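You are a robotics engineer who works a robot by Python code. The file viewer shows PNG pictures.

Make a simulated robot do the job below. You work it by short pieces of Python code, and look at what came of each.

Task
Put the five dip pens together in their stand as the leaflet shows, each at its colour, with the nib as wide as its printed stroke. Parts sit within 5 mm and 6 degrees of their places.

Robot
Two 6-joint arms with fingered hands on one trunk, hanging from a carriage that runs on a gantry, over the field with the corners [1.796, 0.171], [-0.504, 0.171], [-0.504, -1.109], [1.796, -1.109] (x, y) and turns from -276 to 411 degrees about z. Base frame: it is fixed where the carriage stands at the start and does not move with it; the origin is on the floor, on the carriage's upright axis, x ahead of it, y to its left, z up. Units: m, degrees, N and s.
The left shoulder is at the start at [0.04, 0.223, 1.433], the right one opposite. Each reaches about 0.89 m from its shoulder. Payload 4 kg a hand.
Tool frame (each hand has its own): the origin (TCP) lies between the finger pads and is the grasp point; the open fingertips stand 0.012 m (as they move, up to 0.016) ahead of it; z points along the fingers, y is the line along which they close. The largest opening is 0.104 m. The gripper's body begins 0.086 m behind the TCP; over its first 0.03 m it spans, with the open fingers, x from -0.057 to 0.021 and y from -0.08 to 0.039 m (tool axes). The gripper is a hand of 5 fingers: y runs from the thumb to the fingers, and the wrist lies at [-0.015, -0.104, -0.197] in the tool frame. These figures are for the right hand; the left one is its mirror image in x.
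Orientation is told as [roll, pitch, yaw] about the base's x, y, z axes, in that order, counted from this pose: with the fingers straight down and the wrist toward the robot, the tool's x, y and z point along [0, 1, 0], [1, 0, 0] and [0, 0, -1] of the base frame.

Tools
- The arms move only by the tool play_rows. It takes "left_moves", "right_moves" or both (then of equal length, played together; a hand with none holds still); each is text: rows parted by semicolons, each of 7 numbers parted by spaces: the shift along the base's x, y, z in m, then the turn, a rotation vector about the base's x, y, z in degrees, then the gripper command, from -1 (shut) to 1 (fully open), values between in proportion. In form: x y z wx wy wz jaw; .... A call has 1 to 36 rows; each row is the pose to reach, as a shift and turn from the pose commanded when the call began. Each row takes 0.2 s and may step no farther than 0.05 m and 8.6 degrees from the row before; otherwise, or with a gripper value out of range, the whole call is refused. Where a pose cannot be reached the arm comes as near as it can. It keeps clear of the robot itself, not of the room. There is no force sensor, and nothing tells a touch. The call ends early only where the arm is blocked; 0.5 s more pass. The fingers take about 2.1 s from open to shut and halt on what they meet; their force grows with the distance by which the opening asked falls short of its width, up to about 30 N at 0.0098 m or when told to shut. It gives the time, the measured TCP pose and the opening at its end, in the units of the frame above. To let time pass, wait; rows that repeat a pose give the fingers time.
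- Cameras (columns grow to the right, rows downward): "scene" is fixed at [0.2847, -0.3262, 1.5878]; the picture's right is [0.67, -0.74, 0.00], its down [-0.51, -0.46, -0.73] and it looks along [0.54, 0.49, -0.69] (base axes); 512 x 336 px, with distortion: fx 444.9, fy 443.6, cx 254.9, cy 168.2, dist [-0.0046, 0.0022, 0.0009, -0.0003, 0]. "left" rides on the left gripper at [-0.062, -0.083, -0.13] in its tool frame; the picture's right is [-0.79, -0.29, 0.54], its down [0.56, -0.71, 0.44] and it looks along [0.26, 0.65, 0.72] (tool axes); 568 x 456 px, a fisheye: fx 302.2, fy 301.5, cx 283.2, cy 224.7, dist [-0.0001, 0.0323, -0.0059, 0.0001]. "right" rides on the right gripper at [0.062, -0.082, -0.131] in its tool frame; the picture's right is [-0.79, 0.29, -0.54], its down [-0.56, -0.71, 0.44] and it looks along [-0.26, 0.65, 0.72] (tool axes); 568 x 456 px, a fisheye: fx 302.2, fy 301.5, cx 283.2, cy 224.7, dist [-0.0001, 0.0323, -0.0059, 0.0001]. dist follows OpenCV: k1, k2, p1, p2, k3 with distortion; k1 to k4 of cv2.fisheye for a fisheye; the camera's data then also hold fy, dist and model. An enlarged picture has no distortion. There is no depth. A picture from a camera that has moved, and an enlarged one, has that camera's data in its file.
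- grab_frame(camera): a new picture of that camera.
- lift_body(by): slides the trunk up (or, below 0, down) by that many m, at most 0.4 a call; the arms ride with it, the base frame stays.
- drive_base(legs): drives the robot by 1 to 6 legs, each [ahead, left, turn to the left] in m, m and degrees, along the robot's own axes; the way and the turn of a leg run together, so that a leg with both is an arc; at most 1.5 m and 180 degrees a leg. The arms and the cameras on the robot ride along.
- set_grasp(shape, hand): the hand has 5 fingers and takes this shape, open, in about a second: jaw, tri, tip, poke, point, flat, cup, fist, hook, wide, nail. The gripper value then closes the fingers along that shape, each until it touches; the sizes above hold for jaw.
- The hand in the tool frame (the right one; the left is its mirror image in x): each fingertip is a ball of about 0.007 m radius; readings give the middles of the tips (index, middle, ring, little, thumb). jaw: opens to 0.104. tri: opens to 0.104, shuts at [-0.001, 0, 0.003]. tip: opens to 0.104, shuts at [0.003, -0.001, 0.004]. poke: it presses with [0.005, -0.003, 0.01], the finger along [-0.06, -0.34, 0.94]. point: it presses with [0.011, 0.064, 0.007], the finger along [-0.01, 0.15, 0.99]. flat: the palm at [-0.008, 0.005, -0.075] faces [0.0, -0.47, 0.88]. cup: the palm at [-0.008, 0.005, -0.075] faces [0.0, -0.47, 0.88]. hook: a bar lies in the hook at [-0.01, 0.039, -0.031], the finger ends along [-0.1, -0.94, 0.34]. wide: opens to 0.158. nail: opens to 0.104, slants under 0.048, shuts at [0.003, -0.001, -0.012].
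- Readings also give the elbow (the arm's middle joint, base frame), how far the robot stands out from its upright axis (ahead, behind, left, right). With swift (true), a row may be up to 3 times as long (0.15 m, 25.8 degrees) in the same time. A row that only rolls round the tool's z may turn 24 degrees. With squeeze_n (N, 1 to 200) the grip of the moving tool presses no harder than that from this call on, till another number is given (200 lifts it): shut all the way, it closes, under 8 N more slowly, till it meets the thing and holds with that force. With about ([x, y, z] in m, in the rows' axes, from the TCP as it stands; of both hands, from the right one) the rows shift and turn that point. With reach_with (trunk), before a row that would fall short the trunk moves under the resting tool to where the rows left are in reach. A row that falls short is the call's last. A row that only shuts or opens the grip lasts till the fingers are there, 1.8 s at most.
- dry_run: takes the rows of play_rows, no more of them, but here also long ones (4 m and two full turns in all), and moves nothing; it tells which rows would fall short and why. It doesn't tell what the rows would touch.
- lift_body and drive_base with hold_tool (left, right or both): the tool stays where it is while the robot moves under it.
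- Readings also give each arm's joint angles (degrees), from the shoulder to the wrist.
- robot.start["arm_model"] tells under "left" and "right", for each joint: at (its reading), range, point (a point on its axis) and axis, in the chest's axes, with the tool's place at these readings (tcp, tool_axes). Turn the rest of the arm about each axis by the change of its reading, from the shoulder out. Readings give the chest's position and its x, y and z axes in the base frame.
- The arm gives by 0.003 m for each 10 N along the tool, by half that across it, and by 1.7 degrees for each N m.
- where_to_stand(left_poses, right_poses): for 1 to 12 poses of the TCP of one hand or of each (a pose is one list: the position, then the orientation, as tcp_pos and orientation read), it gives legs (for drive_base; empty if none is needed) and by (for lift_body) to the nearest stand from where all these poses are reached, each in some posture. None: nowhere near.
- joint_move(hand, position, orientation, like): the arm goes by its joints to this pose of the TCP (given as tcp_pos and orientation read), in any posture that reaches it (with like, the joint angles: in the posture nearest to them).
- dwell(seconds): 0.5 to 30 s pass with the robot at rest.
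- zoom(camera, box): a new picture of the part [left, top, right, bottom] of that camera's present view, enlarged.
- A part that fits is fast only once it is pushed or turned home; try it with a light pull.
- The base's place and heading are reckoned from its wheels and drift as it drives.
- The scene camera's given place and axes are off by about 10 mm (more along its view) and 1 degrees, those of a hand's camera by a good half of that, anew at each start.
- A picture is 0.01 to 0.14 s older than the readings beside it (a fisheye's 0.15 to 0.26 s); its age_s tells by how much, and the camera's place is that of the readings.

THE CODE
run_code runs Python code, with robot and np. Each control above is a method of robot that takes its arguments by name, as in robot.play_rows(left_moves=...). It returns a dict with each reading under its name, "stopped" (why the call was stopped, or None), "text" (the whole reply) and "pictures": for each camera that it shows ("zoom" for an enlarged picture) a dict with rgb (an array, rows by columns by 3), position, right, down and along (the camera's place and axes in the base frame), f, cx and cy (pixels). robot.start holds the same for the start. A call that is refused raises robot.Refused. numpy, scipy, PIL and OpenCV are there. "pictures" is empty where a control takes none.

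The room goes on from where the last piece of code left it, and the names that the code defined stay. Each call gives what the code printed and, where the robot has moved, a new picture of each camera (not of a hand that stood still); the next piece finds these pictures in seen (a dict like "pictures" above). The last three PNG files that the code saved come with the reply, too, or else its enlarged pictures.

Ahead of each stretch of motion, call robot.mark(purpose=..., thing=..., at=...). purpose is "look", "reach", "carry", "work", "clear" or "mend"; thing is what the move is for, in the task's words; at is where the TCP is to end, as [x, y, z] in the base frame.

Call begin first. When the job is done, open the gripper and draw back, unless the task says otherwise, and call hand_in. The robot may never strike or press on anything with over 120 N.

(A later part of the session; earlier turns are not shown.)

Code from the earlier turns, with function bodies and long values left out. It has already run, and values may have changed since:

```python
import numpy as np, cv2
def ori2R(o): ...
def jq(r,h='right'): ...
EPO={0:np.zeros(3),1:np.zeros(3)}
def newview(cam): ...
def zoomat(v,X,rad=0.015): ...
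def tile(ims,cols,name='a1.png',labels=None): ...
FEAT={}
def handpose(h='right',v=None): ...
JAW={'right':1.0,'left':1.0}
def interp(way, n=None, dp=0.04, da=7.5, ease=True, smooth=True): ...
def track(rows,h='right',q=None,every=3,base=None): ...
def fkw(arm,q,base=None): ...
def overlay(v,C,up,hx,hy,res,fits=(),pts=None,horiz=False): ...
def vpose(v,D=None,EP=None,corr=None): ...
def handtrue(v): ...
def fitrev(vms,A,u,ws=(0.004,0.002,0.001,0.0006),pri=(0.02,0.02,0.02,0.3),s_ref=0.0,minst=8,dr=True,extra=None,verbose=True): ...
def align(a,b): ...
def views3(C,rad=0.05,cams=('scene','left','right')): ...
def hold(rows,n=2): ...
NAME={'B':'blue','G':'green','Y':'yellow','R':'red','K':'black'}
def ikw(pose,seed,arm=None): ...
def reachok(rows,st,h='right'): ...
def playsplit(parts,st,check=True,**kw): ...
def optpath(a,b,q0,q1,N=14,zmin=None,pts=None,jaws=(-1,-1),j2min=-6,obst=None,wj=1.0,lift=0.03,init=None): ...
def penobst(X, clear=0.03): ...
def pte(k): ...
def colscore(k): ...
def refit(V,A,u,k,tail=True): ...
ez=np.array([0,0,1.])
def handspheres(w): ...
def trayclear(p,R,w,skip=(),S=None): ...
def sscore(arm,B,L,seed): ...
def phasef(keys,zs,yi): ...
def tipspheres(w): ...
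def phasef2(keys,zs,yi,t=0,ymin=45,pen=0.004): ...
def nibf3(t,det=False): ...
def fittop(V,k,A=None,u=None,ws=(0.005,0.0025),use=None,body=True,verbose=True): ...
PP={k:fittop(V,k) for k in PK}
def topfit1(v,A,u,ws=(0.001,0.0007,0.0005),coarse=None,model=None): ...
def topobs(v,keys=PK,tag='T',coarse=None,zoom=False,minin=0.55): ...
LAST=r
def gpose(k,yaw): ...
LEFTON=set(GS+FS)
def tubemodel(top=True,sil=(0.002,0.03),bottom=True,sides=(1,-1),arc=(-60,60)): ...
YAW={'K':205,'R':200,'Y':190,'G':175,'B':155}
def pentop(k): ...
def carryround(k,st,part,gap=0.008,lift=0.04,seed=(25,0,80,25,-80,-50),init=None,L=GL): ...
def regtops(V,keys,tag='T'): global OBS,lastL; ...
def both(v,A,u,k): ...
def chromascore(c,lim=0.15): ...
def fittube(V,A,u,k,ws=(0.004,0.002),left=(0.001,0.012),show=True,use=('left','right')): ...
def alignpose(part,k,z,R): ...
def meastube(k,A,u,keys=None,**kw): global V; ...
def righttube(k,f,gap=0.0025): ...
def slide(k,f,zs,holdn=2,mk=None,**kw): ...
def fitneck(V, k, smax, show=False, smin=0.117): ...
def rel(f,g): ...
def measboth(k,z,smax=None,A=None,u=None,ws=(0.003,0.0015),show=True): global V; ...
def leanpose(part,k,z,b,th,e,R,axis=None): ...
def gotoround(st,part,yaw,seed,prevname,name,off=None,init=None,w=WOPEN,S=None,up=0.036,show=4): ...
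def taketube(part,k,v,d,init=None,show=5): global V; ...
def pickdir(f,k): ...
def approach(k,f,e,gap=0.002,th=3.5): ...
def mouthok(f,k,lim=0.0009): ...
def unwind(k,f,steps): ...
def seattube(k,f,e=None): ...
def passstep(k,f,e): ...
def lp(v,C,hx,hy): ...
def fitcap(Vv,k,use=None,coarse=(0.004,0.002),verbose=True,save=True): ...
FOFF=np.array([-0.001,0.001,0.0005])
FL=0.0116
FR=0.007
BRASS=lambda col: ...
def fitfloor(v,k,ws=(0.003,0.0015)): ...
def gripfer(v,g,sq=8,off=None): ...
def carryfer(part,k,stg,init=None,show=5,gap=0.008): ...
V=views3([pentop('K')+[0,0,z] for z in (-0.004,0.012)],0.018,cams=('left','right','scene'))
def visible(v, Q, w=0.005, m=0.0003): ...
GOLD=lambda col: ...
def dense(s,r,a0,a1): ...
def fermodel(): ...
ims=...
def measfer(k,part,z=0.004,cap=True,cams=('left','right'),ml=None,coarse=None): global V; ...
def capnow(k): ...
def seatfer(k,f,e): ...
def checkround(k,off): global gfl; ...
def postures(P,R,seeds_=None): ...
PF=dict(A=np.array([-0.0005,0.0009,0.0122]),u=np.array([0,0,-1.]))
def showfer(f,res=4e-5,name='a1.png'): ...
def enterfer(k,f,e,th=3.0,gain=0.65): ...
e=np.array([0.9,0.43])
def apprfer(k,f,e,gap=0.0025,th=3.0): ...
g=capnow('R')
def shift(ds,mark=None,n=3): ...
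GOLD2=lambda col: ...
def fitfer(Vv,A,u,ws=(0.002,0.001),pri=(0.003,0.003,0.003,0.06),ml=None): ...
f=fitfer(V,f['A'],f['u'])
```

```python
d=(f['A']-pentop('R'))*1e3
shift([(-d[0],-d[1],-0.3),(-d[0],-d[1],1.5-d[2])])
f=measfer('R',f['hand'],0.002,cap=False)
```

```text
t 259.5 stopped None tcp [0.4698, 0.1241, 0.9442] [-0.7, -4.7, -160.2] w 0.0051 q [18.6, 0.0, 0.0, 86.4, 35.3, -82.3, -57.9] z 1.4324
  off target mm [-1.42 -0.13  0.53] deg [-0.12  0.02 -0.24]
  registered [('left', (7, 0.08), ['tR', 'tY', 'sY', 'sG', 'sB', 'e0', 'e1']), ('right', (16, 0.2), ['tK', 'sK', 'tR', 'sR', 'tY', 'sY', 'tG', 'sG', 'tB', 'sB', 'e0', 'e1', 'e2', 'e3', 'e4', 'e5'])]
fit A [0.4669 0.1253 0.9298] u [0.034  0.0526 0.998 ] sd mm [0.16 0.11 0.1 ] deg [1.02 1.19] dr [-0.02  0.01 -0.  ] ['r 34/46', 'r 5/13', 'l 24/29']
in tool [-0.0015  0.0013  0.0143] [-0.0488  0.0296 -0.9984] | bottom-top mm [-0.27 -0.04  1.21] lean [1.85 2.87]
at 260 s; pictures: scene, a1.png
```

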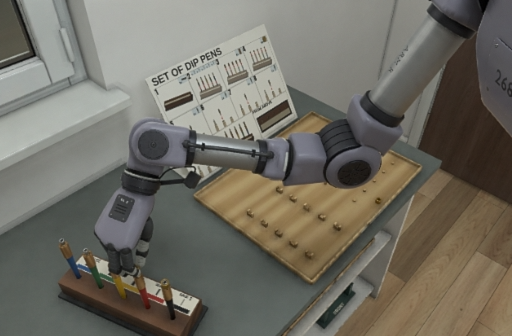

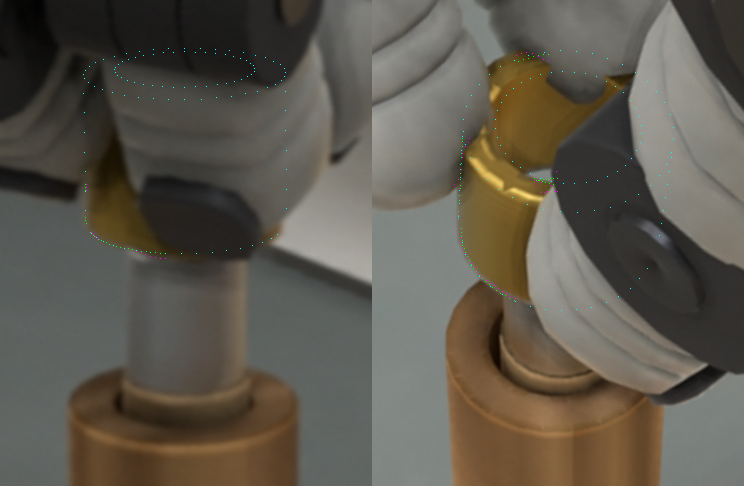

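```python
def fitfer(Vv,A,u,ws=(0.002,0.001),pri=(0.003,0.003,0.003,0.06),ml=None,eye=True):
    M=fermodel();M[3]=dense(0.0003,FR-0.0002,-85,-22);M[4]=dense(0.0001,0.0049,183,203);M[5]=dense(FL-0.0001,0.0050,-22,-6)
    mL=ml or [dense(0.0003,FR-0.0002,-78,-12),('sil',0.0006,0.003,FR,FR,(-1,)),('sil',0.001,0.0034,FR,FR,(-1,)),('sil',0.0008,0.0032,FR,FR,(-1,))]
    f=fitrev([(Vv['right'],M[:4]+M[6:7],GOLD2),(Vv['left'],mL,GOLD2)],A,u,ws=ws,s_ref=0.003,verbose=False,pri=(0.003,0.003,0.003,0.03),minst=20)
    ANTI=lambda col:-GOLD(col)
    f=fitrev([(Vv['right'],M[:4]+M[6:7],GOLD2),(Vv['left'],mL,GOLD2)]+([(Vv['right'],M[4:6]*2,ANTI)] if eye else []),f['A'],f['u'],ws=(0.0016,0.001,0.0006,0.0004) if eye else (0.0006,0.0004),s_ref=0.0,pri=pri,minst=20)
    p,R=handtrue(Vv['right']);f['hand']=dict(A=(f['A']-p)@R,u=f['u']@R);return f
f=fitfer(V,f['A'],f['u']);d=(f['A']-pentop('R'))*1e3;print(f['hand'],d,np.degrees(f['u'][:2]));showfer(f,name='a2.png')
```

```text
fit A [0.4669 0.1253 0.9298] u [0.0335 0.0495 0.9982] sd mm [0.16 0.11 0.1 ] deg [0.95 1.19] dr [-0.02 -0.    0.01] ['r 34/46', 'l 25/29', 'r 10/26']
{'A': array([-0.0015,  0.0013,  0.0143]), 'u': array([-0.0461,  0.0311, -0.9985])} [-0.2707 -0.0301  1.2088] [1.9177 2.8372]
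at 260 s; pictures: a2.png
```

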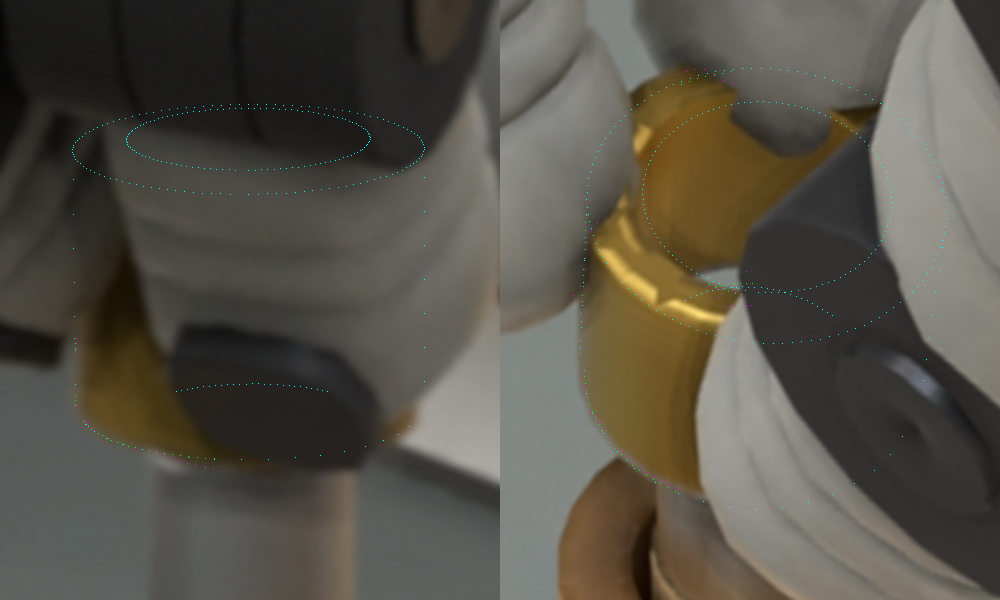

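```python
shift([(0.3,0,-0.8),(0.3,0,-2.2),(0.3,0,-3.5)],mark=('work','brass ferrule for the red pen',pentop('R')),n=2)
f=measfer('R',f['hand'],-0.002,cap=False);g=capnow('R');rel(f,g)
```

```text
t 260.6 stopped None tcp [0.4711, 0.1241, 0.9398] [-0.7, -4.7, -160.2] w 0.0051 q [18.5, 0.1, 0.0, 86.0, 35.4, -81.9, -58.3] z 1.4324
  off target mm [-0.11  0.12 -0.45] deg [ 0.07  0.14 -0.2 ]
  registered [('left', (7, 0.09), ['tR', 'tY', 'sY', 'sG', 'sB', 'e0', 'e1']), ('right', (16, 0.23), ['tK', 'sK', 'tR', 'sR', 'tY', 'sY', 'tG', 'sG', 'tB', 'sB', 'e0', 'e1', 'e2', 'e3', 'e4', 'e5'])]
fit A [0.4677 0.1246 0.9261] u [0.0371 0.0464 0.9982] sd mm [0.15 0.12 0.11] deg [0.95 1.27] dr [-0.02 -0.    0.01] ['r 36/46', 'l 29/29', 'r 10/26']
in tool [-0.0016  0.0014  0.0143] [-0.0423  0.0302 -0.9986] | bottom-top mm [ 0.54 -0.7  -2.46] lean [2.02 2.52]
  pen top moved mm [-0.03 -0.26  0.  ]
  sleeve bottom at s 157.54, off axis mm [ 0.57 -0.44] lean [2.  2.6]
at 261 s; pictures: scene, right, a1.png
```

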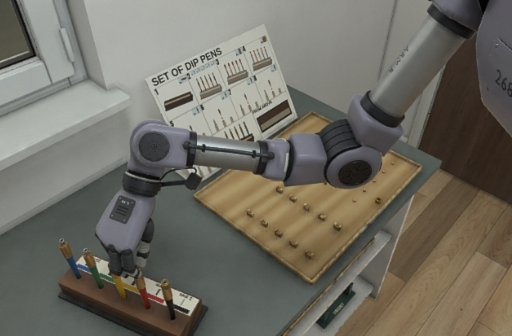

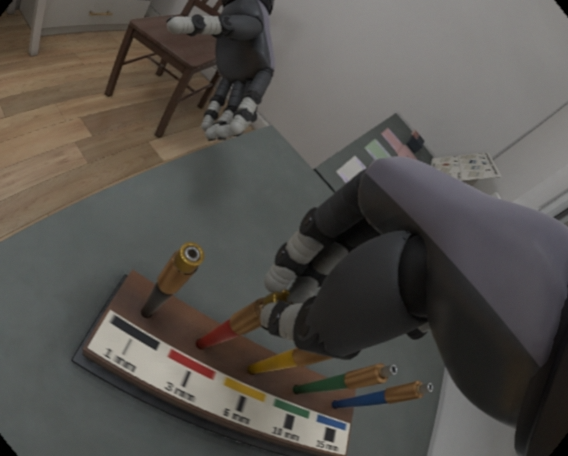

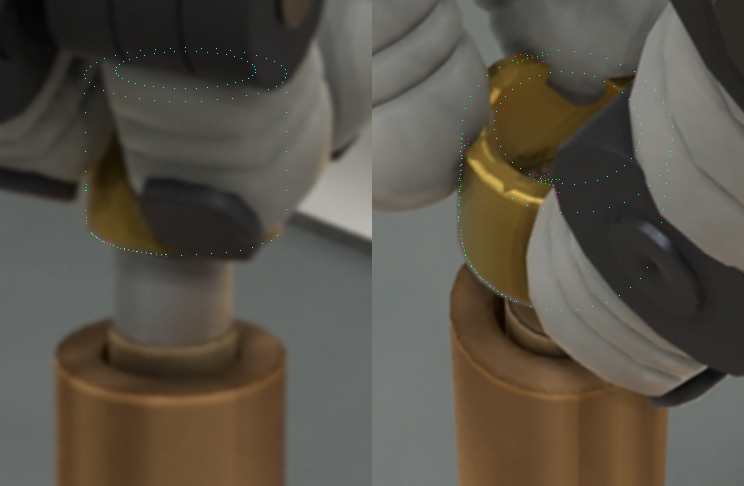

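```python
def seatfer(k,f,e):
    st=handtrue(V['right'])
    WR=[(*leanpose(f['hand'],k,z*1e-3,b*1e-3,th,e,st[1]),-1) for z,b,th in [(-4.5,0.6,3.4),(-7.0,1.4,3.8),(-9.0,1.8,3.8),(-10.3,1.8,3.8),(-11.2,1.5,3.3),(-11.8,0.6,1.5),(-12.3,0,0)]]
    playsplit([(None,hold(WR,2))],st)
    return measseat(k,f)
def measseat(k,f):
    global V
    V=views3([pentop(k)+[0,0,zz] for zz in (-0.024,-0.006)],0.018,cams=('left','right'));regtops(V,[]);p,R=handtrue(V['right'])
    A=p+R@f['hand']['A'];u=R@f['hand']['u'];print('ferrule bottom by the hand, mm from top',((A-pentop(k))*1e3).round(2));g=capnow(k)
    tile([overlay(V[c],A+[0,0,0.003],ez,0.013,0.015,5e-5) for c in V],3);return dict(A=A,u=u,hand=f['hand']),g
e=np.array([0.75,0.66]);f,g=seatfer('R',f,e)
```

```text
t 262.5 stopped None tcp [0.4708, 0.1252, 0.931] [-2.3, -2.0, -159.9] w 0.0051 q [18.6, -1.6, 0.0, 84.7, 30.8, -81.1, -59.5] z 1.4324
  off target mm [-0.23  1.5  -0.05] deg [ 0.    0.21 -0.22]
  registered [('left', (7, 0.08), ['tR', 'tY', 'sY', 'sG', 'sB', 'e0', 'e1']), ('right', (16, 0.23), ['tK', 'sK', 'tR', 'sR', 'tY', 'sY', 'tG', 'sG', 'tB', 'sB', 'e0', 'e1', 'e2', 'e3', 'e4', 'e5'])]
ferrule bottom by the hand, mm from top [  0.27   0.81 -11.3 ]
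  pen top moved mm [ 0.15  0.14 -0.  ]
at 263 s; pictures: scene, right, a1.png
```

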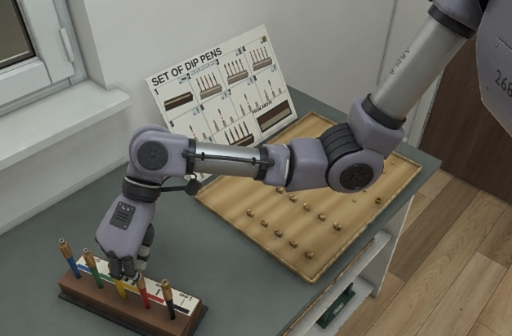

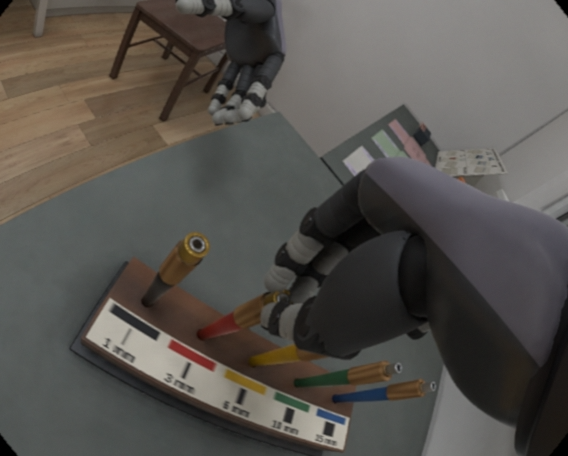

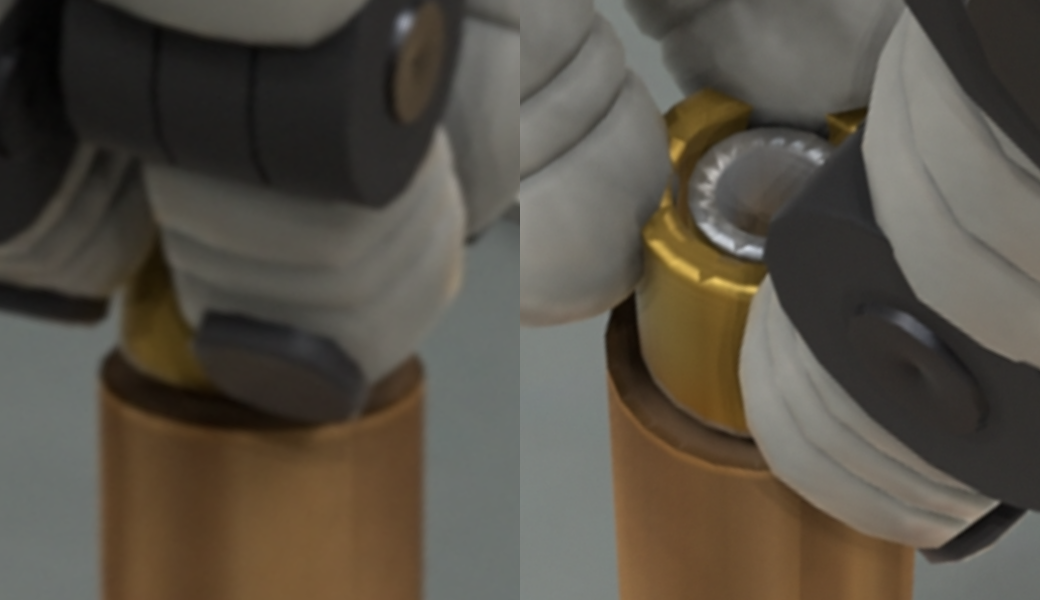

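```python
shift([(0,-0.3,-1.5),(0,-0.4,-3.0),(0,-0.4,-3.0),(0,-0.4,-3.0),(0,-0.4,-1.0)],n=2)
f,g=measseat('R',f)
```

```text
t 264.0 stopped None tcp [0.4702, 0.1252, 0.9304] [-2.3, -2.0, -159.9] w 0.0053 q [18.7, -1.8, 0.0, 84.4, 30.7, -80.9, -59.6] z 1.4324
  off target mm [-2.22  0.07 -0.02] deg [-0.03 -0.16 -0.13]
  registered [('left', (7, 0.11), ['tR', 'tY', 'sY', 'sG', 'sB', 'e0', 'e1']), ('right', (16, 0.24), ['tK', 'sK', 'tR', 'sR', 'tY', 'sY', 'tG', 'sG', 'tB', 'sB', 'e0', 'e1', 'e2', 'e3', 'e4', 'e5'])]
ferrule bottom by the hand, mm from top [ -0.96   0.53 -12.19]
  pen top moved mm [-1.   -0.14 -0.  ]
at 264 s; pictures: scene, a1.png
```

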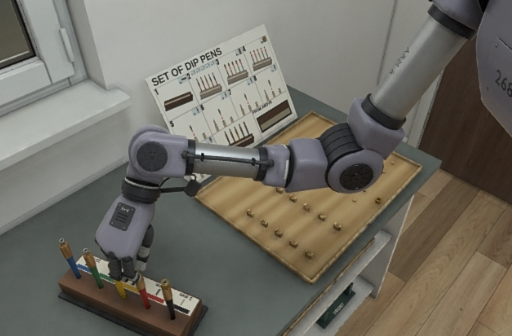

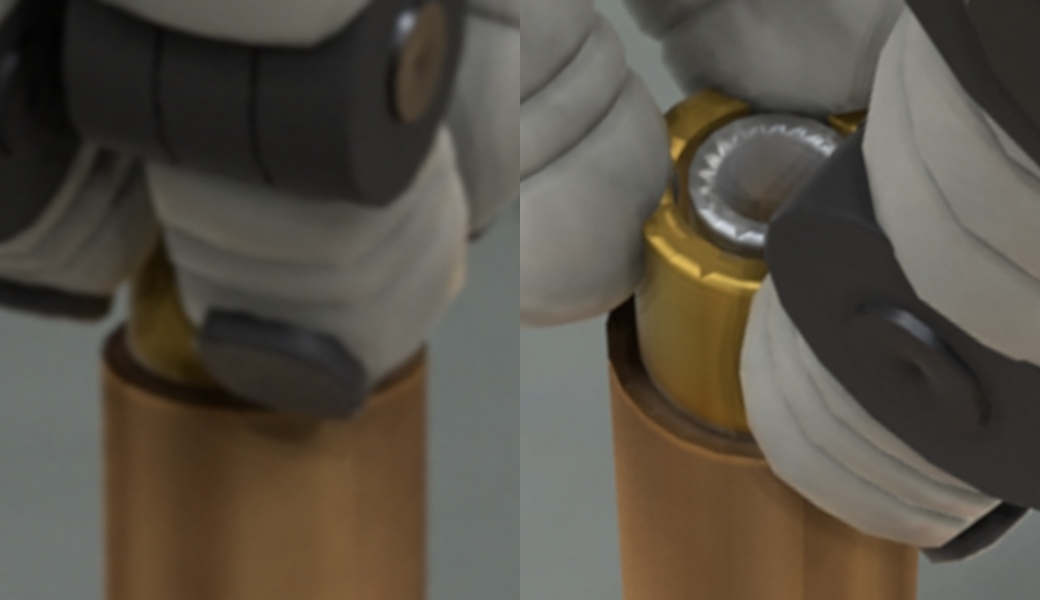

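```python
E=handtrue(V['right'])
vg,gfl=gotoround(E,'F3',200,(-31,50,68,112,-54,-115),'brass ferrule of the red pen','brass ferrule for the yellow pen',off=FOFF+[0,0,0.004])
```

```text
3 [0.529 0.132 0.96 ] [ 12.   7.  98.  41. -87. -55.] 0.0 0.099 elb [ 0.84 -0.06  1.1 ] w [0.63 0.18 1.15]
   7 [0.69  0.145 0.934] [ -8.  36. 107.  71. -72. -57.] 0.0 0.082 elb [ 1.03 -0.01  1.15] w [0.79 0.21 1.12]
   11 [0.847 0.148 0.888] [-29.  58. 100.  99. -53. -78.] 0.0001 0.063 elb [1.13 0.03 1.26] w [0.94 0.22 1.08]
   15 [0.995 0.141 0.83 ] [ -41.   61.   83.  121.  -46. -109.] 0.0 0.06 elb [1.15 0.02 1.29] w [1.09 0.19 1.03]
   19 [1.015 0.139 0.782] [ -32.   51.   69.  113.  -53. -115.] 0.0 0.056 elb [ 1.13 -0.01  1.23] w [1.11 0.19 0.98]
track right 20 rows: min sv 0.056 margin 21 err 0.0001 max dq 8
tray clearance 0.0144
t 265.4 stopped None tcp [0.4694, 0.1239, 0.9296] [-2.3, -2.0, -159.9] w 0.0285 q [18.7, -1.8, 0.0, 84.3, 30.7, -80.8, -59.6] z 1.4324
  tips [[0.0075, 0.0222, 0.0045], [-0.0094, 0.0214, 0.0035], [-0.0004, -0.0218, 0.0031]]
t 266.3 stopped None tcp [0.4705, 0.1233, 0.9668] [-2.3, -2.0, -159.9] w 0.0286 q [19.0, -2.0, 0.0, 90.5, 30.1, -86.5, -56.3] z 1.4324
  off target mm [ 1.3  -1.13  1.22] deg [ 0.08  0.07 -0.19]
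t 270.3 stopped None tcp [1.0159, 0.1394, 0.7816] [0.2, -0.1, -159.8] w 0.0286 q [-31.3, 50.9, 0.0, 68.5, 113.0, -53.6, -114.9] z 1.4324
  off target mm [ 1.11 -1.09 -3.55] deg [-0.21 -0.05 -0.16]
fit A [1.0151 0.1387 0.7656] u [ 0. -0.  1.] sd mm [0.1  0.09 0.05] deg [0.06 0.06] dr [-0.04] ['r 35/48']
part top in tool [-0.0008  0.0004  0.0013] wanted [-0.001   0.001   0.0045]
at 270 s; pictures: scene, right, a1.png
```

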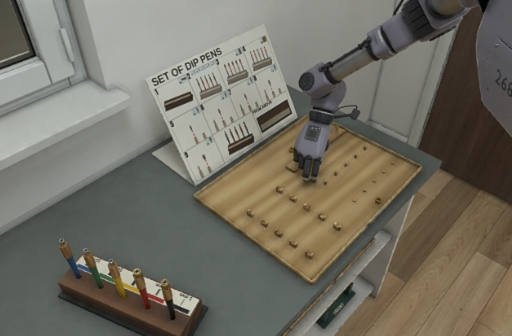

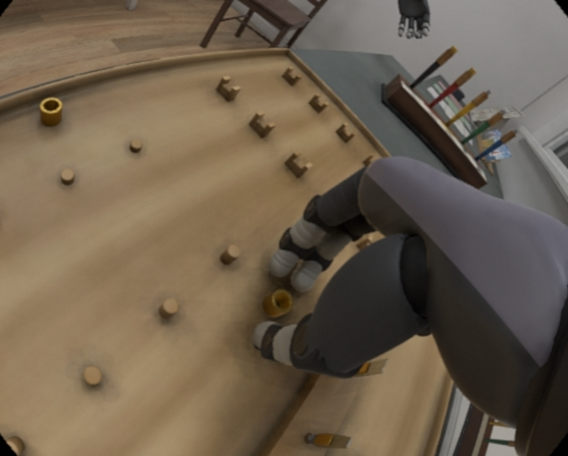

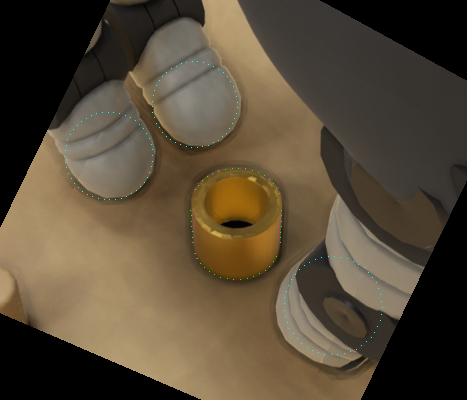

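```python
def fitsize(v,g0):
    M=[('sil',0.0015,0.010,FR,FR),('sil',0.002,0.0105,FR,FR),dense(0.0003,FR-0.0002,-75,75),dense(FL-0.0003,FR-0.0002,105,255)]
    ex=lambda A_,u_:u_[:2]/1e-3
    g=fitrev([(v,M,BRASS),(v,[dense(0.0001,0.00488,160,200),dense(FL-0.0001,0.00495,-20,20)])],g0['A'],ez,ws=(0.0006,0.0004,0.0003),extra=ex,dr=False,pri=(0.02,0.02,0.02,0.3))
    p,R=handtrue(v);print('by size: top in tool',(g['A']+[0,0,FL]-p)@R);return g
g=fitsize(vg,gfl);print(handtrue(vg)[0],handpose()[0],LAST['right_tcp_pos'] if 'right_tcp_pos' in LAST else [k for k in LAST if 'right' in k],fkw(jq(LAST))[0] if True else '')
V_F3=vg
ims=[]
for i in (0,1):
    X=np.array([1.017+0.048*i,0.2013+0.0008*i,0.793]);zoomat(vg,X,0.02);zoomat(vg,X,0.012)
    ims.append(overlay(vg,X,ez,0.014,0.02,5e-5))
tile(ims,2,'a2.png')
```

```text
fit A [1.0141 0.1391 0.7641] u [-0.0001  0.      1.    ] sd mm [0.36 0.14 0.52] deg [0.06 0.06] dr [-0. -0.] ['r 107/130', 'r 28/28']
by size: top in tool [-0.0015  0.0012  0.0028]
Traceback (most recent call last):
  File "code170", line 6, in <module>
    g=fitsize(vg,gfl);print(handtrue(vg)[0],handpose()[0],LAST['right_tcp_pos'] if 'right_tcp_pos' in LAST else [k for k in LAST if 'right' in k],fkw(jq(LAST))[0] if True else '')
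                                                                                                                                                  ~~~^^^^^^^^^^
TypeError: fkw() missing 1 required positional argument: 'q'
at 270 s; pictures: none, as the robot has not moved
```

```python
print(handtrue(vg)[0],handpose()[0],[k for k in LAST if 'right' in k])
V_F3=vg
ims=[]
for i in (0,1):
    X=np.array([1.017+0.048*i,0.2013+0.0008*i,0.793]);zoomat(vg,X,0.02);zoomat(vg,X,0.012)
    ims.append(overlay(vg,X,ez,0.014,0.02,5e-5))
tile(ims,2,'a2.png');print(vpose(vg)[0])
```

```text
[1.0157 0.1381 0.7785] [1.0157 0.1381 0.7785] ['right_tcp_pos', 'right_orientation', 'right_gripper_width', 'right_shape', 'right_fingertips', 'right_joint angles', 'right_elbow', "right joints allow a turn about the tool's z of"]
[1.111  0.1038 0.9122]
at 270 s; pictures: a2.png
```

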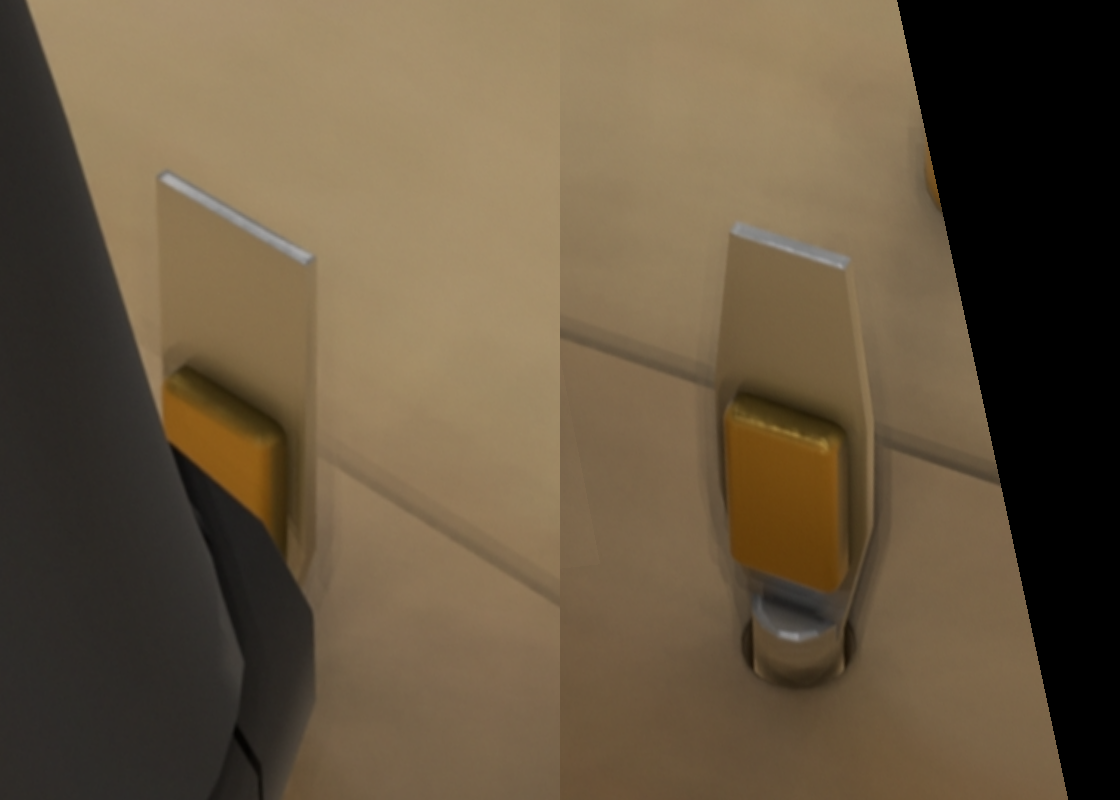

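```python
stg=gripfer(vg,g);T=np.array(LAST['right_fingertips'])[[0,1,4]];assert 0.015<T[0,1]-T[2,1]<0.027
def carryfer(part,k,stg,e,init=None,show=5,gap=0.008,th=3.0,yaw=None):
    # arrive already leaning, so that only shifts are left
    u=np.array([*(np.array(e)/np.linalg.norm(e)*np.tan(np.radians(th))),1.]);u/=np.linalg.norm(u)
    R=align(ez,u)@ori2R([0,0,YAW[k]]);part_=dict(A=PF['A'],u=R.T@ez)
    up=(stg[0]+[0,0,0.04],stg[1]);E=(pentop(k)+[0,0,gap+0.012]-R@PF['A'],R)
    pts=np.r_[[PF['A']],handspheres(0.016)[[15,18],:3]]
    W=optpath(up,E,ikw(up,jq(LAST)),ikw(E,(25,0,80,25,-80,-50)),pts=pts,zmin=0.825,obst=lambda X:penobst(X,0.018),lift=0.035,init=init)
    pre=[(stg[0]+[0,0,0.008],stg[1],-1)]
    WR=hold(pre+interp(pre+W,dp=0.042,da=8.0)+[(E[0]-[0,0,0.009],E[1],-1),(E[0]-[0,0,0.012],E[1],-1)],3)
    track(WR,every=show);assert reachok(WR[:36],stg)
    LEFTON.discard(part)
    playsplit([(('carry','brass ferrule for the %s pen'%NAME[k]),WR)],stg)
e=np.array([0.9,0.43])
carryfer('F3','Y',stg,e)
f=measfer('Y',PF,0.008,coarse=(0.003,0.0015))
```

```text
t 272.7 stopped None tcp [1.0155, 0.1417, 0.7787] [0.2, -0.1, -159.8] w 0.0069 q [-30.5, 50.5, 0.0, 67.6, 112.6, -54.1, -115.2] z 1.4324
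  off target mm [0.45 0.2  2.98] deg [-0.01  0.05 -0.02]
[[0.0072, 0.0117, 0.0043], [-0.0095, 0.0104, 0.0045], [0.0002, -0.0094, 0.0027]]
   4 [0.92  0.154 0.858] [-35.  61.  90. 111. -49. -92.] 0.0 0.062 elb [1.14 0.03 1.28] w [1.02 0.22 1.05]
   9 [0.736 0.173 0.92 ] [-11.  44. 101.  82. -65. -60.] 0.0 0.079 elb [1.06 0.02 1.18] w [0.84 0.24 1.11]
   14 [0.543 0.179 0.953] [ 14.  14.  92.  48. -81. -50.] 0.0 0.1 elb [ 0.86 -0.02  1.12] w [0.66 0.23 1.14]
   19 [0.449 0.177 0.949] [ 26.   2.  76.  33. -77. -51.] 0.0 0.1 elb [ 0.76 -0.03  1.14] w [0.56 0.21 1.14]
   22 [0.449 0.177 0.949] [ 26.   2.  76.  33. -77. -51.] 0.0 0.1 elb [ 0.76 -0.03  1.14] w [0.56 0.21 1.14]
track right 23 rows: min sv 0.057 margin 25 err 0.0000 max dq 8
t 277.4 stopped None tcp [0.4492, 0.1786, 0.9518] [0.6, -3.1, -169.6] w 0.0061 q [26.3, 1.9, 0.0, 76.2, 33.0, -77.0, -51.0] z 1.4324
  off target mm [-1.26  0.85  2.85] deg [0.2  0.27 0.19]
  registered [('left', (7, 0.13), ['tR', 'tY', 'sY', 'sG', 'sB', 'e0', 'e1']), ('right', (16, 0.15), ['tK', 'sK', 'tR', 'sR', 'tY', 'sY', 'tG', 'sG', 'tB', 'sB', 'e0', 'e1', 'e2', 'e3', 'e4', 'e5'])]
fit A [0.4484 0.1788 0.7685] u [-0.0019 -0.0068  1.    ] sd mm [0.09 0.09 0.1 ] deg [0.08 0.09] dr [0.05 0.04] ['l 49/99', 'r 45/99']
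   Y top moved mm [ 0.13  0.48 -0.12] lean [-0.11 -0.39]
fit A [0.4487 0.1773 0.9444] u [ 0.0703 -0.0019  0.9975] sd mm [1.22 0.5  1.63] deg [0.83 0.9 ] dr [0.01 0.   0.01] ['r 41/46', 'l 0/29', 'r 26/26']
in tool [ 0.0011 -0.0002  0.0074] [ 0.0224 -0.0149 -0.9996] | bottom-top mm [ 0.64 -0.4  15.97] lean [4.14 0.28]
at 277 s; pictures: scene, right, a1.png
```

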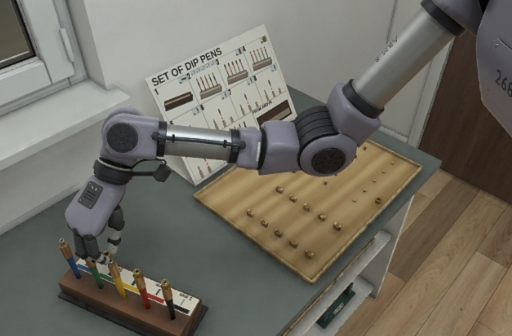

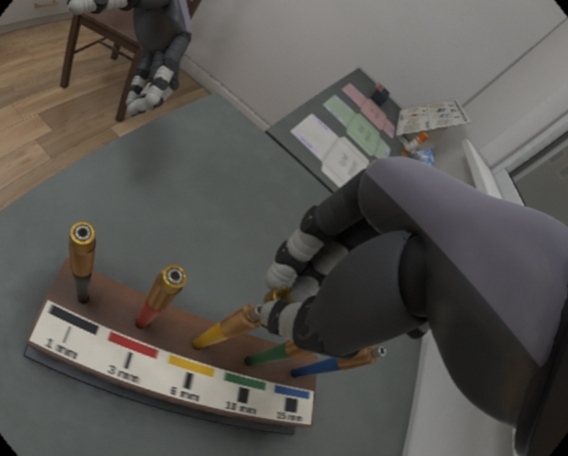

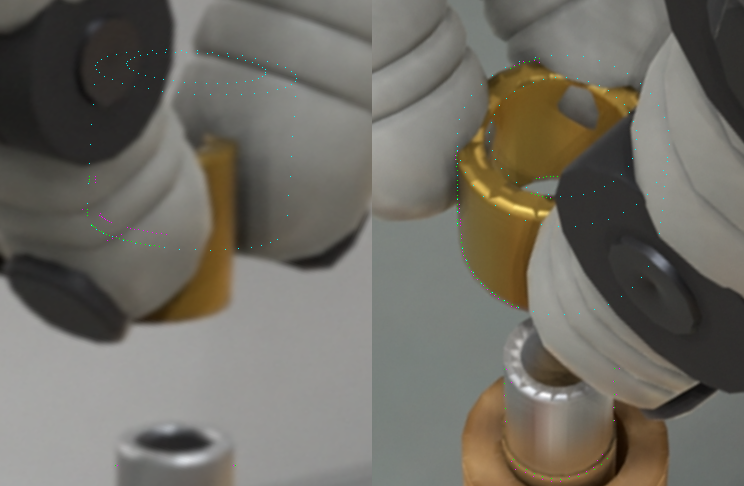

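```python
MLR=[dense(0.0003,FR-0.0002,8,78),('sil',0.0008,0.008,FR,FR,(1,)),('sil',0.0013,0.0085,FR,FR,(1,))]
p,R=handtrue(V['right'])
f=fitfer(V,p+R@PF['A'],R@PF['u'],ws=(0.003,0.002,0.001),ml=MLR);d=(f['A']-pentop('Y'))*1e3;print(f['hand'],d,np.degrees(f['u'][:2]));showfer(f)
```

```text
fit A [0.445  0.1788 0.9395] u [ 0.0669 -0.0042  0.9978] sd mm [0.11 0.11 0.11] deg [0.79 0.92] dr [0.02 0.03 0.  ] ['r 31/46', 'l 31/36', 'r 26/26']
{'A': array([-0.001 ,  0.0029,  0.0125]), 'u': array([ 0.0241, -0.011 , -0.9996])} [-3.0486  1.0909 11.0195] [ 3.8307 -0.2424]
at 277 s; pictures: a1.png
```

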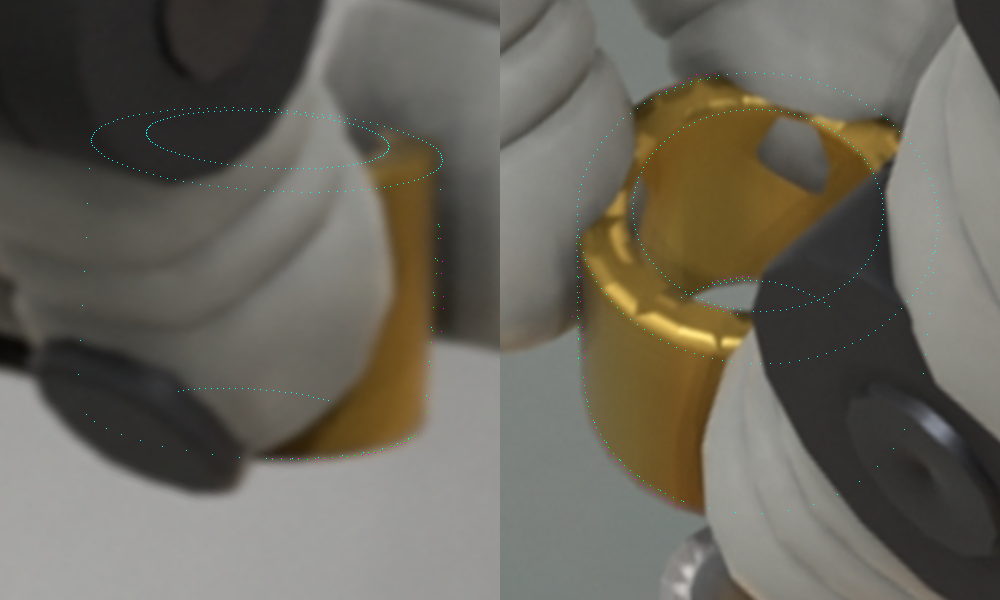

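```python
def overtop(k,f,gap=1.8,ml=None,gain=1.0):
    d=(f['A']-pentop(k))*1e3;x,y=-gain*d[:2]
    shift([(x,y,min(0,gap+2.5-d[2])),(x,y,gap-d[2])])
    return measfer(k,f['hand'],0.002,cap=False,ml=ml)
f=overtop('Y',f,ml=MLR)
```

```text
t 278.5 stopped None tcp [0.4531, 0.1763, 0.9417] [0.6, -3.1, -169.6] w 0.006 q [25.5, 1.9, 0.0, 75.7, 33.3, -76.0, -51.7] z 1.4324
  off target mm [ 1.21 -0.48 -1.41] deg [-0.13  0.02 -0.1 ]
  registered [('left', (7, 0.12), ['tR', 'tY', 'sY', 'sG', 'sB', 'e0', 'e1']), ('right', (16, 0.17), ['tK', 'sK', 'tR', 'sR', 'tY', 'sY', 'tG', 'sG', 'tB', 'sB', 'e0', 'e1', 'e2', 'e3', 'e4', 'e5'])]
fit A [0.4484 0.1771 0.9299] u [0.0726 0.0043 0.9974] sd mm [0.14 0.12 0.15] deg [0.86 0.99] dr [0.01 0.04 0.01] ['r 31/46', 'l 20/36', 'r 26/26']
in tool [-0.0014  0.0032  0.0129] [ 0.0178 -0.0159 -0.9997] | bottom-top mm [ 0.31 -0.66  1.39] lean [4.27 0.64]
at 279 s; pictures: scene, right, a1.png
```

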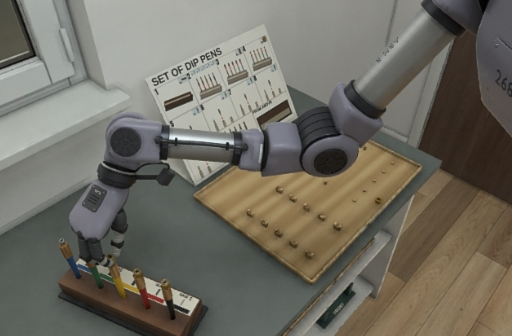

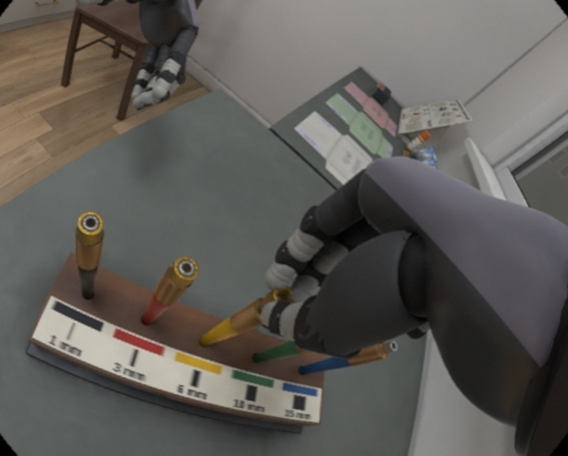

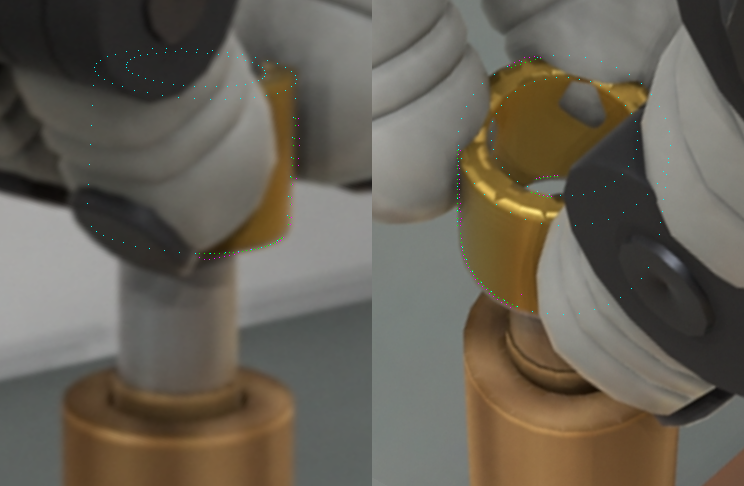

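```python
def enterfer(k,f,ml=None,gain=0.85):
    d=(f['A']-pentop(k))*1e3;x,y=-gain*d[:2]
    shift([(x,y,min(0,1.2-d[2])),(x,y,min(0,0.6-d[2])),(x,y,-0.8-d[2]),(x,y,-2.2-d[2])],mark=('work','brass ferrule for the %s pen'%NAME[k],pentop(k)),n=2)
    f=measfer(k,f['hand'],-0.002,cap=False,ml=ml);g=capnow(k);s,dd=rel(f,g);return f,s
f,s=enterfer('Y',f,MLR)
```

```text
t 280.0 stopped None tcp [0.452, 0.1774, 0.9384] [0.6, -3.1, -169.6] w 0.006 q [25.5, 1.9, 0.0, 75.0, 33.4, -75.3, -52.1] z 1.4324
  off target mm [-0.74 -1.14 -2.33] deg [-0.01 -0.08 -0.1 ]
  registered [('left', (7, 0.11), ['tR', 'tY', 'sY', 'sG', 'sB', 'e0', 'e1']), ('right', (16, 0.24), ['tK', 'sK', 'tR', 'sR', 'tY', 'sY', 'tG', 'sG', 'tB', 'sB', 'e0', 'e1', 'e2', 'e3', 'e4', 'e5'])]
fit A [0.4485 0.1768 0.9268] u [0.0402 0.0149 0.9991] sd mm [0.14 0.11 0.13] deg [0.97 0.96] dr [0.01 0.02 0.  ] ['r 34/46', 'l 26/36', 'r 14/26']
in tool [-0.0012  0.0029  0.0128] [ 0.0006  0.0126 -0.9999] | bottom-top mm [ 0.42 -0.9  -1.7 ] lean [2.41 1.24]
  pen top moved mm [0.78 0.24 0.  ]
  sleeve bottom at s 158.30, off axis mm [-0.35 -1.14] lean [2.   0.99]
at 280 s; pictures: scene, right, a1.png
```

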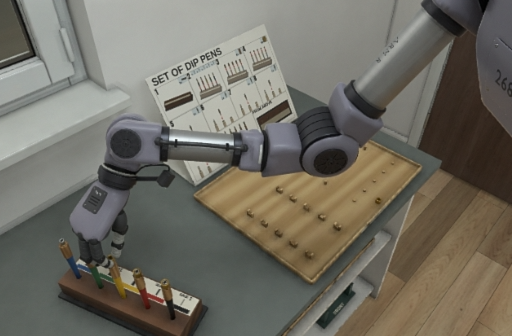

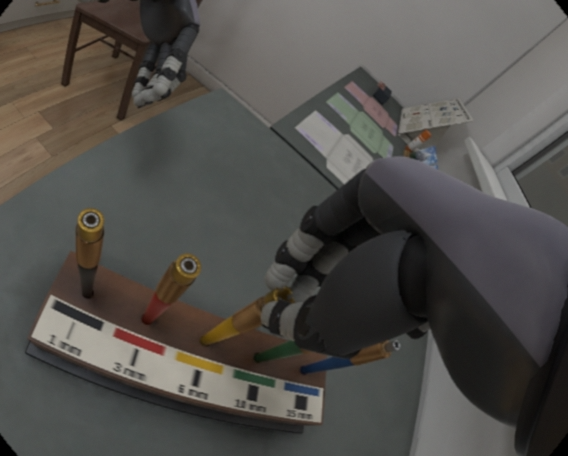

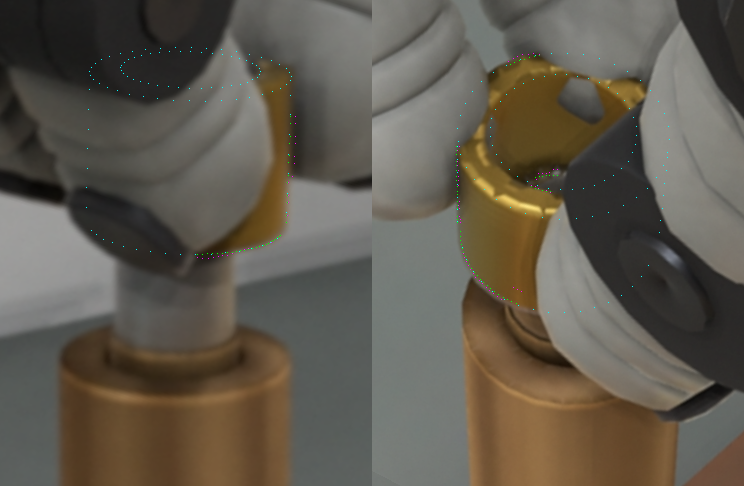

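```python
def seatfer(k,f,e):
    st=handtrue(V['right'])
    WR=[(*leanpose(f['hand'],k,z*1e-3,b*1e-3,th,e,st[1]),-1) for z,b,th in [(-4.5,0.6,3.5),(-7.0,1.4,3.8),(-9.0,1.8,3.8),(-10.3,1.8,3.8),(-11.2,1.5,3.3),(-11.8,0.6,1.5),(-12.6,0,0),(-14.5,0,0),(-14.5,0,0),(-14.5,0,0),(-12.5,0,0)]]
    playsplit([(None,hold(WR,2))],st)
    return measseat(k,f)
f['hand']['u']=np.array([0.017,-0.010,-0.9998]);e=np.array([1,0.15])
f,g=seatfer('Y',f,e)
```

```text
t 282.7 stopped None tcp [0.4517, 0.1791, 0.9288] [0.9, 0.8, -169.6] w 0.0062 q [27.8, 0.5, 0.0, 70.4, 29.1, -75.8, -52.0] z 1.4324
  off target mm [-1.53  0.82 -0.28] deg [-0.16  0.01 -0.14]
  registered [('left', (7, 0.11), ['tR', 'tY', 'sY', 'sG', 'sB', 'e0', 'e1']), ('right', (16, 0.2), ['tK', 'sK', 'tR', 'sR', 'tY', 'sY', 'tG', 'sG', 'tB', 'sB', 'e0', 'e1', 'e2', 'e3', 'e4', 'e5'])]
ferrule bottom by the hand, mm from top [ -1.04   1.12 -12.51]
  pen top moved mm [-0.46  1.19  0.  ]
at 283 s; pictures: scene, right, a1.png
```

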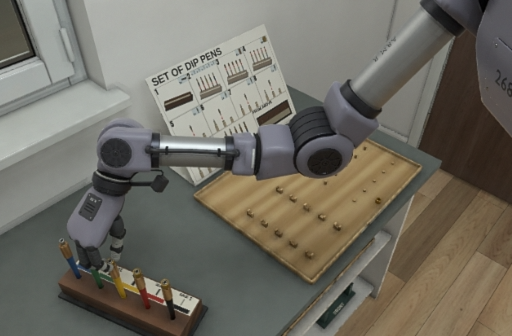

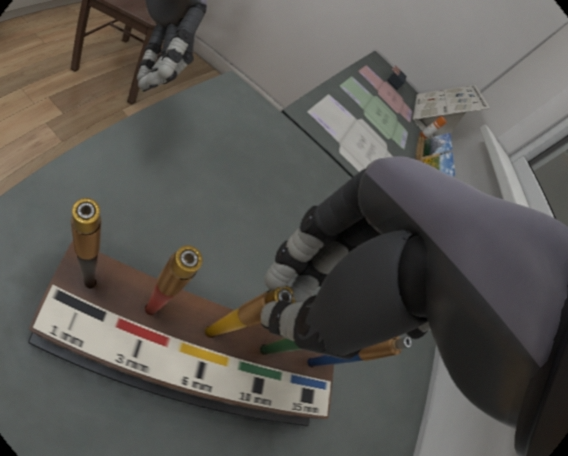

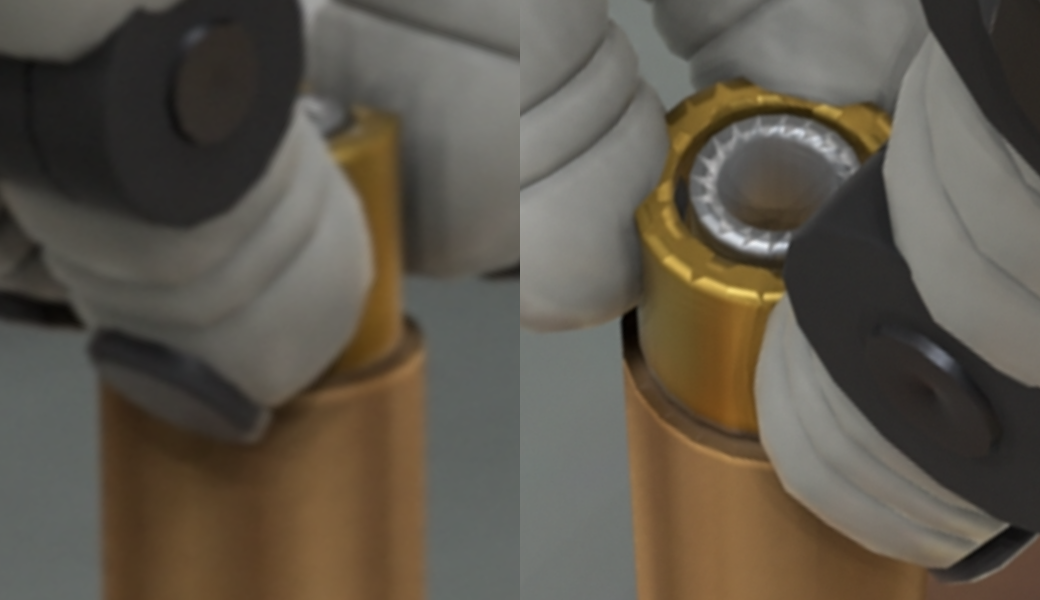

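```python
E=handtrue(V['right'])
vg,gfl=gotoround(E,'F1',152,(-24,52,50,130,-36,-95),'brass ferrule of the yellow pen','brass ferrule for the green pen',off=FOFF+[0,0,0.004])
g=fitsize(vg,gfl);print(handtrue(vg)[0],LAST['right_tcp_pos'],EPO)
```

```text
3 [0.508 0.192 0.96 ] [ 21.   8.  86.  38. -82. -46.] 0.0 0.105 elb [ 0.81 -0.02  1.12] w [0.61 0.23 1.15]
   7 [0.662 0.225 0.94 ] [  1.  34.  96.  64. -68. -41.] 0.0 0.086 elb [0.99 0.02 1.15] w [0.78 0.26 1.13]
   11 [0.816 0.246 0.906] [-19.  56.  92.  94. -45. -51.] 0.0001 0.057 elb [1.1  0.04 1.24] w [0.94 0.27 1.09]
   15 [0.967 0.252 0.855] [-34.  64.  76. 125. -33. -76.] 0.0001 0.043 elb [1.14 0.04 1.29] w [1.08 0.25 1.05]
   19 [1.056 0.249 0.802] [-30.  56.  58. 135. -34. -94.] 0.0001 0.045 elb [1.13 0.02 1.25] w [1.16 0.21 1.  ]
   21 [1.056 0.249 0.782] [-24.  52.  50. 131. -38. -96.] 0.0 0.04 elb [1.11 0.02 1.23] w [1.16 0.21 0.98]
track right 22 rows: min sv 0.040 margin 23 err 0.0001 max dq 8
tray clearance 0.0124
t 284.3 stopped None tcp [0.4509, 0.1781, 0.9278] [0.9, 0.8, -169.6] w 0.0278 q [27.8, 0.5, 0.0, 70.3, 29.1, -75.7, -52.1] z 1.4324
  tips [[0.007, 0.0209, 0.0042], [-0.01, 0.0209, 0.0041], [0.0004, -0.0219, 0.0025]]
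t 285.1 stopped None tcp [0.4524, 0.179, 0.9646] [0.9, 0.7, -169.6] w 0.0279 q [27.7, 0.6, 0.0, 77.0, 28.6, -81.4, -48.9] z 1.4324
  off target mm [ 1.54 -0.57 -0.52] deg [-0.01  0.01 -0.2 ]
t 289.5 stopped None tcp [1.0558, 0.2516, 0.7822] [-0.1, 0.2, 152.1] w 0.0278 q [-23.6, 52.2, 0.0, 50.2, 129.6, -37.8, -95.4] z 1.4324
  off target mm [-0.01 -0.69 -0.99] deg [-0.09 -0.28 -0.23]
fit A [1.0572 0.2482 0.7656] u [0. 0. 1.] sd mm [0.08 0.09 0.05] deg [0.06 0.06] dr [0.02] ['r 42/48']
part top in tool [-0.0004 -0.0009  0.0039] wanted [-0.001   0.001   0.0045]
fit A [1.0574 0.2476 0.7665] u [0. 0. 1.] sd mm [0.14 0.35 0.54] deg [0.06 0.06] dr [0. 0.] ['r 126/130', 'r 28/28']
by size: top in tool [ 0.0001 -0.0014  0.003 ]
[1.0562 0.2483 0.7811] [1.0558, 0.2516, 0.7822] {0: array([-0.0002, -0.0003, -0.0007]), 1: array([0., 0., 0.]), 2: array([-0.0006, -0.0012, -0.003 ])}
at 290 s; pictures: scene, right, a1.png
```

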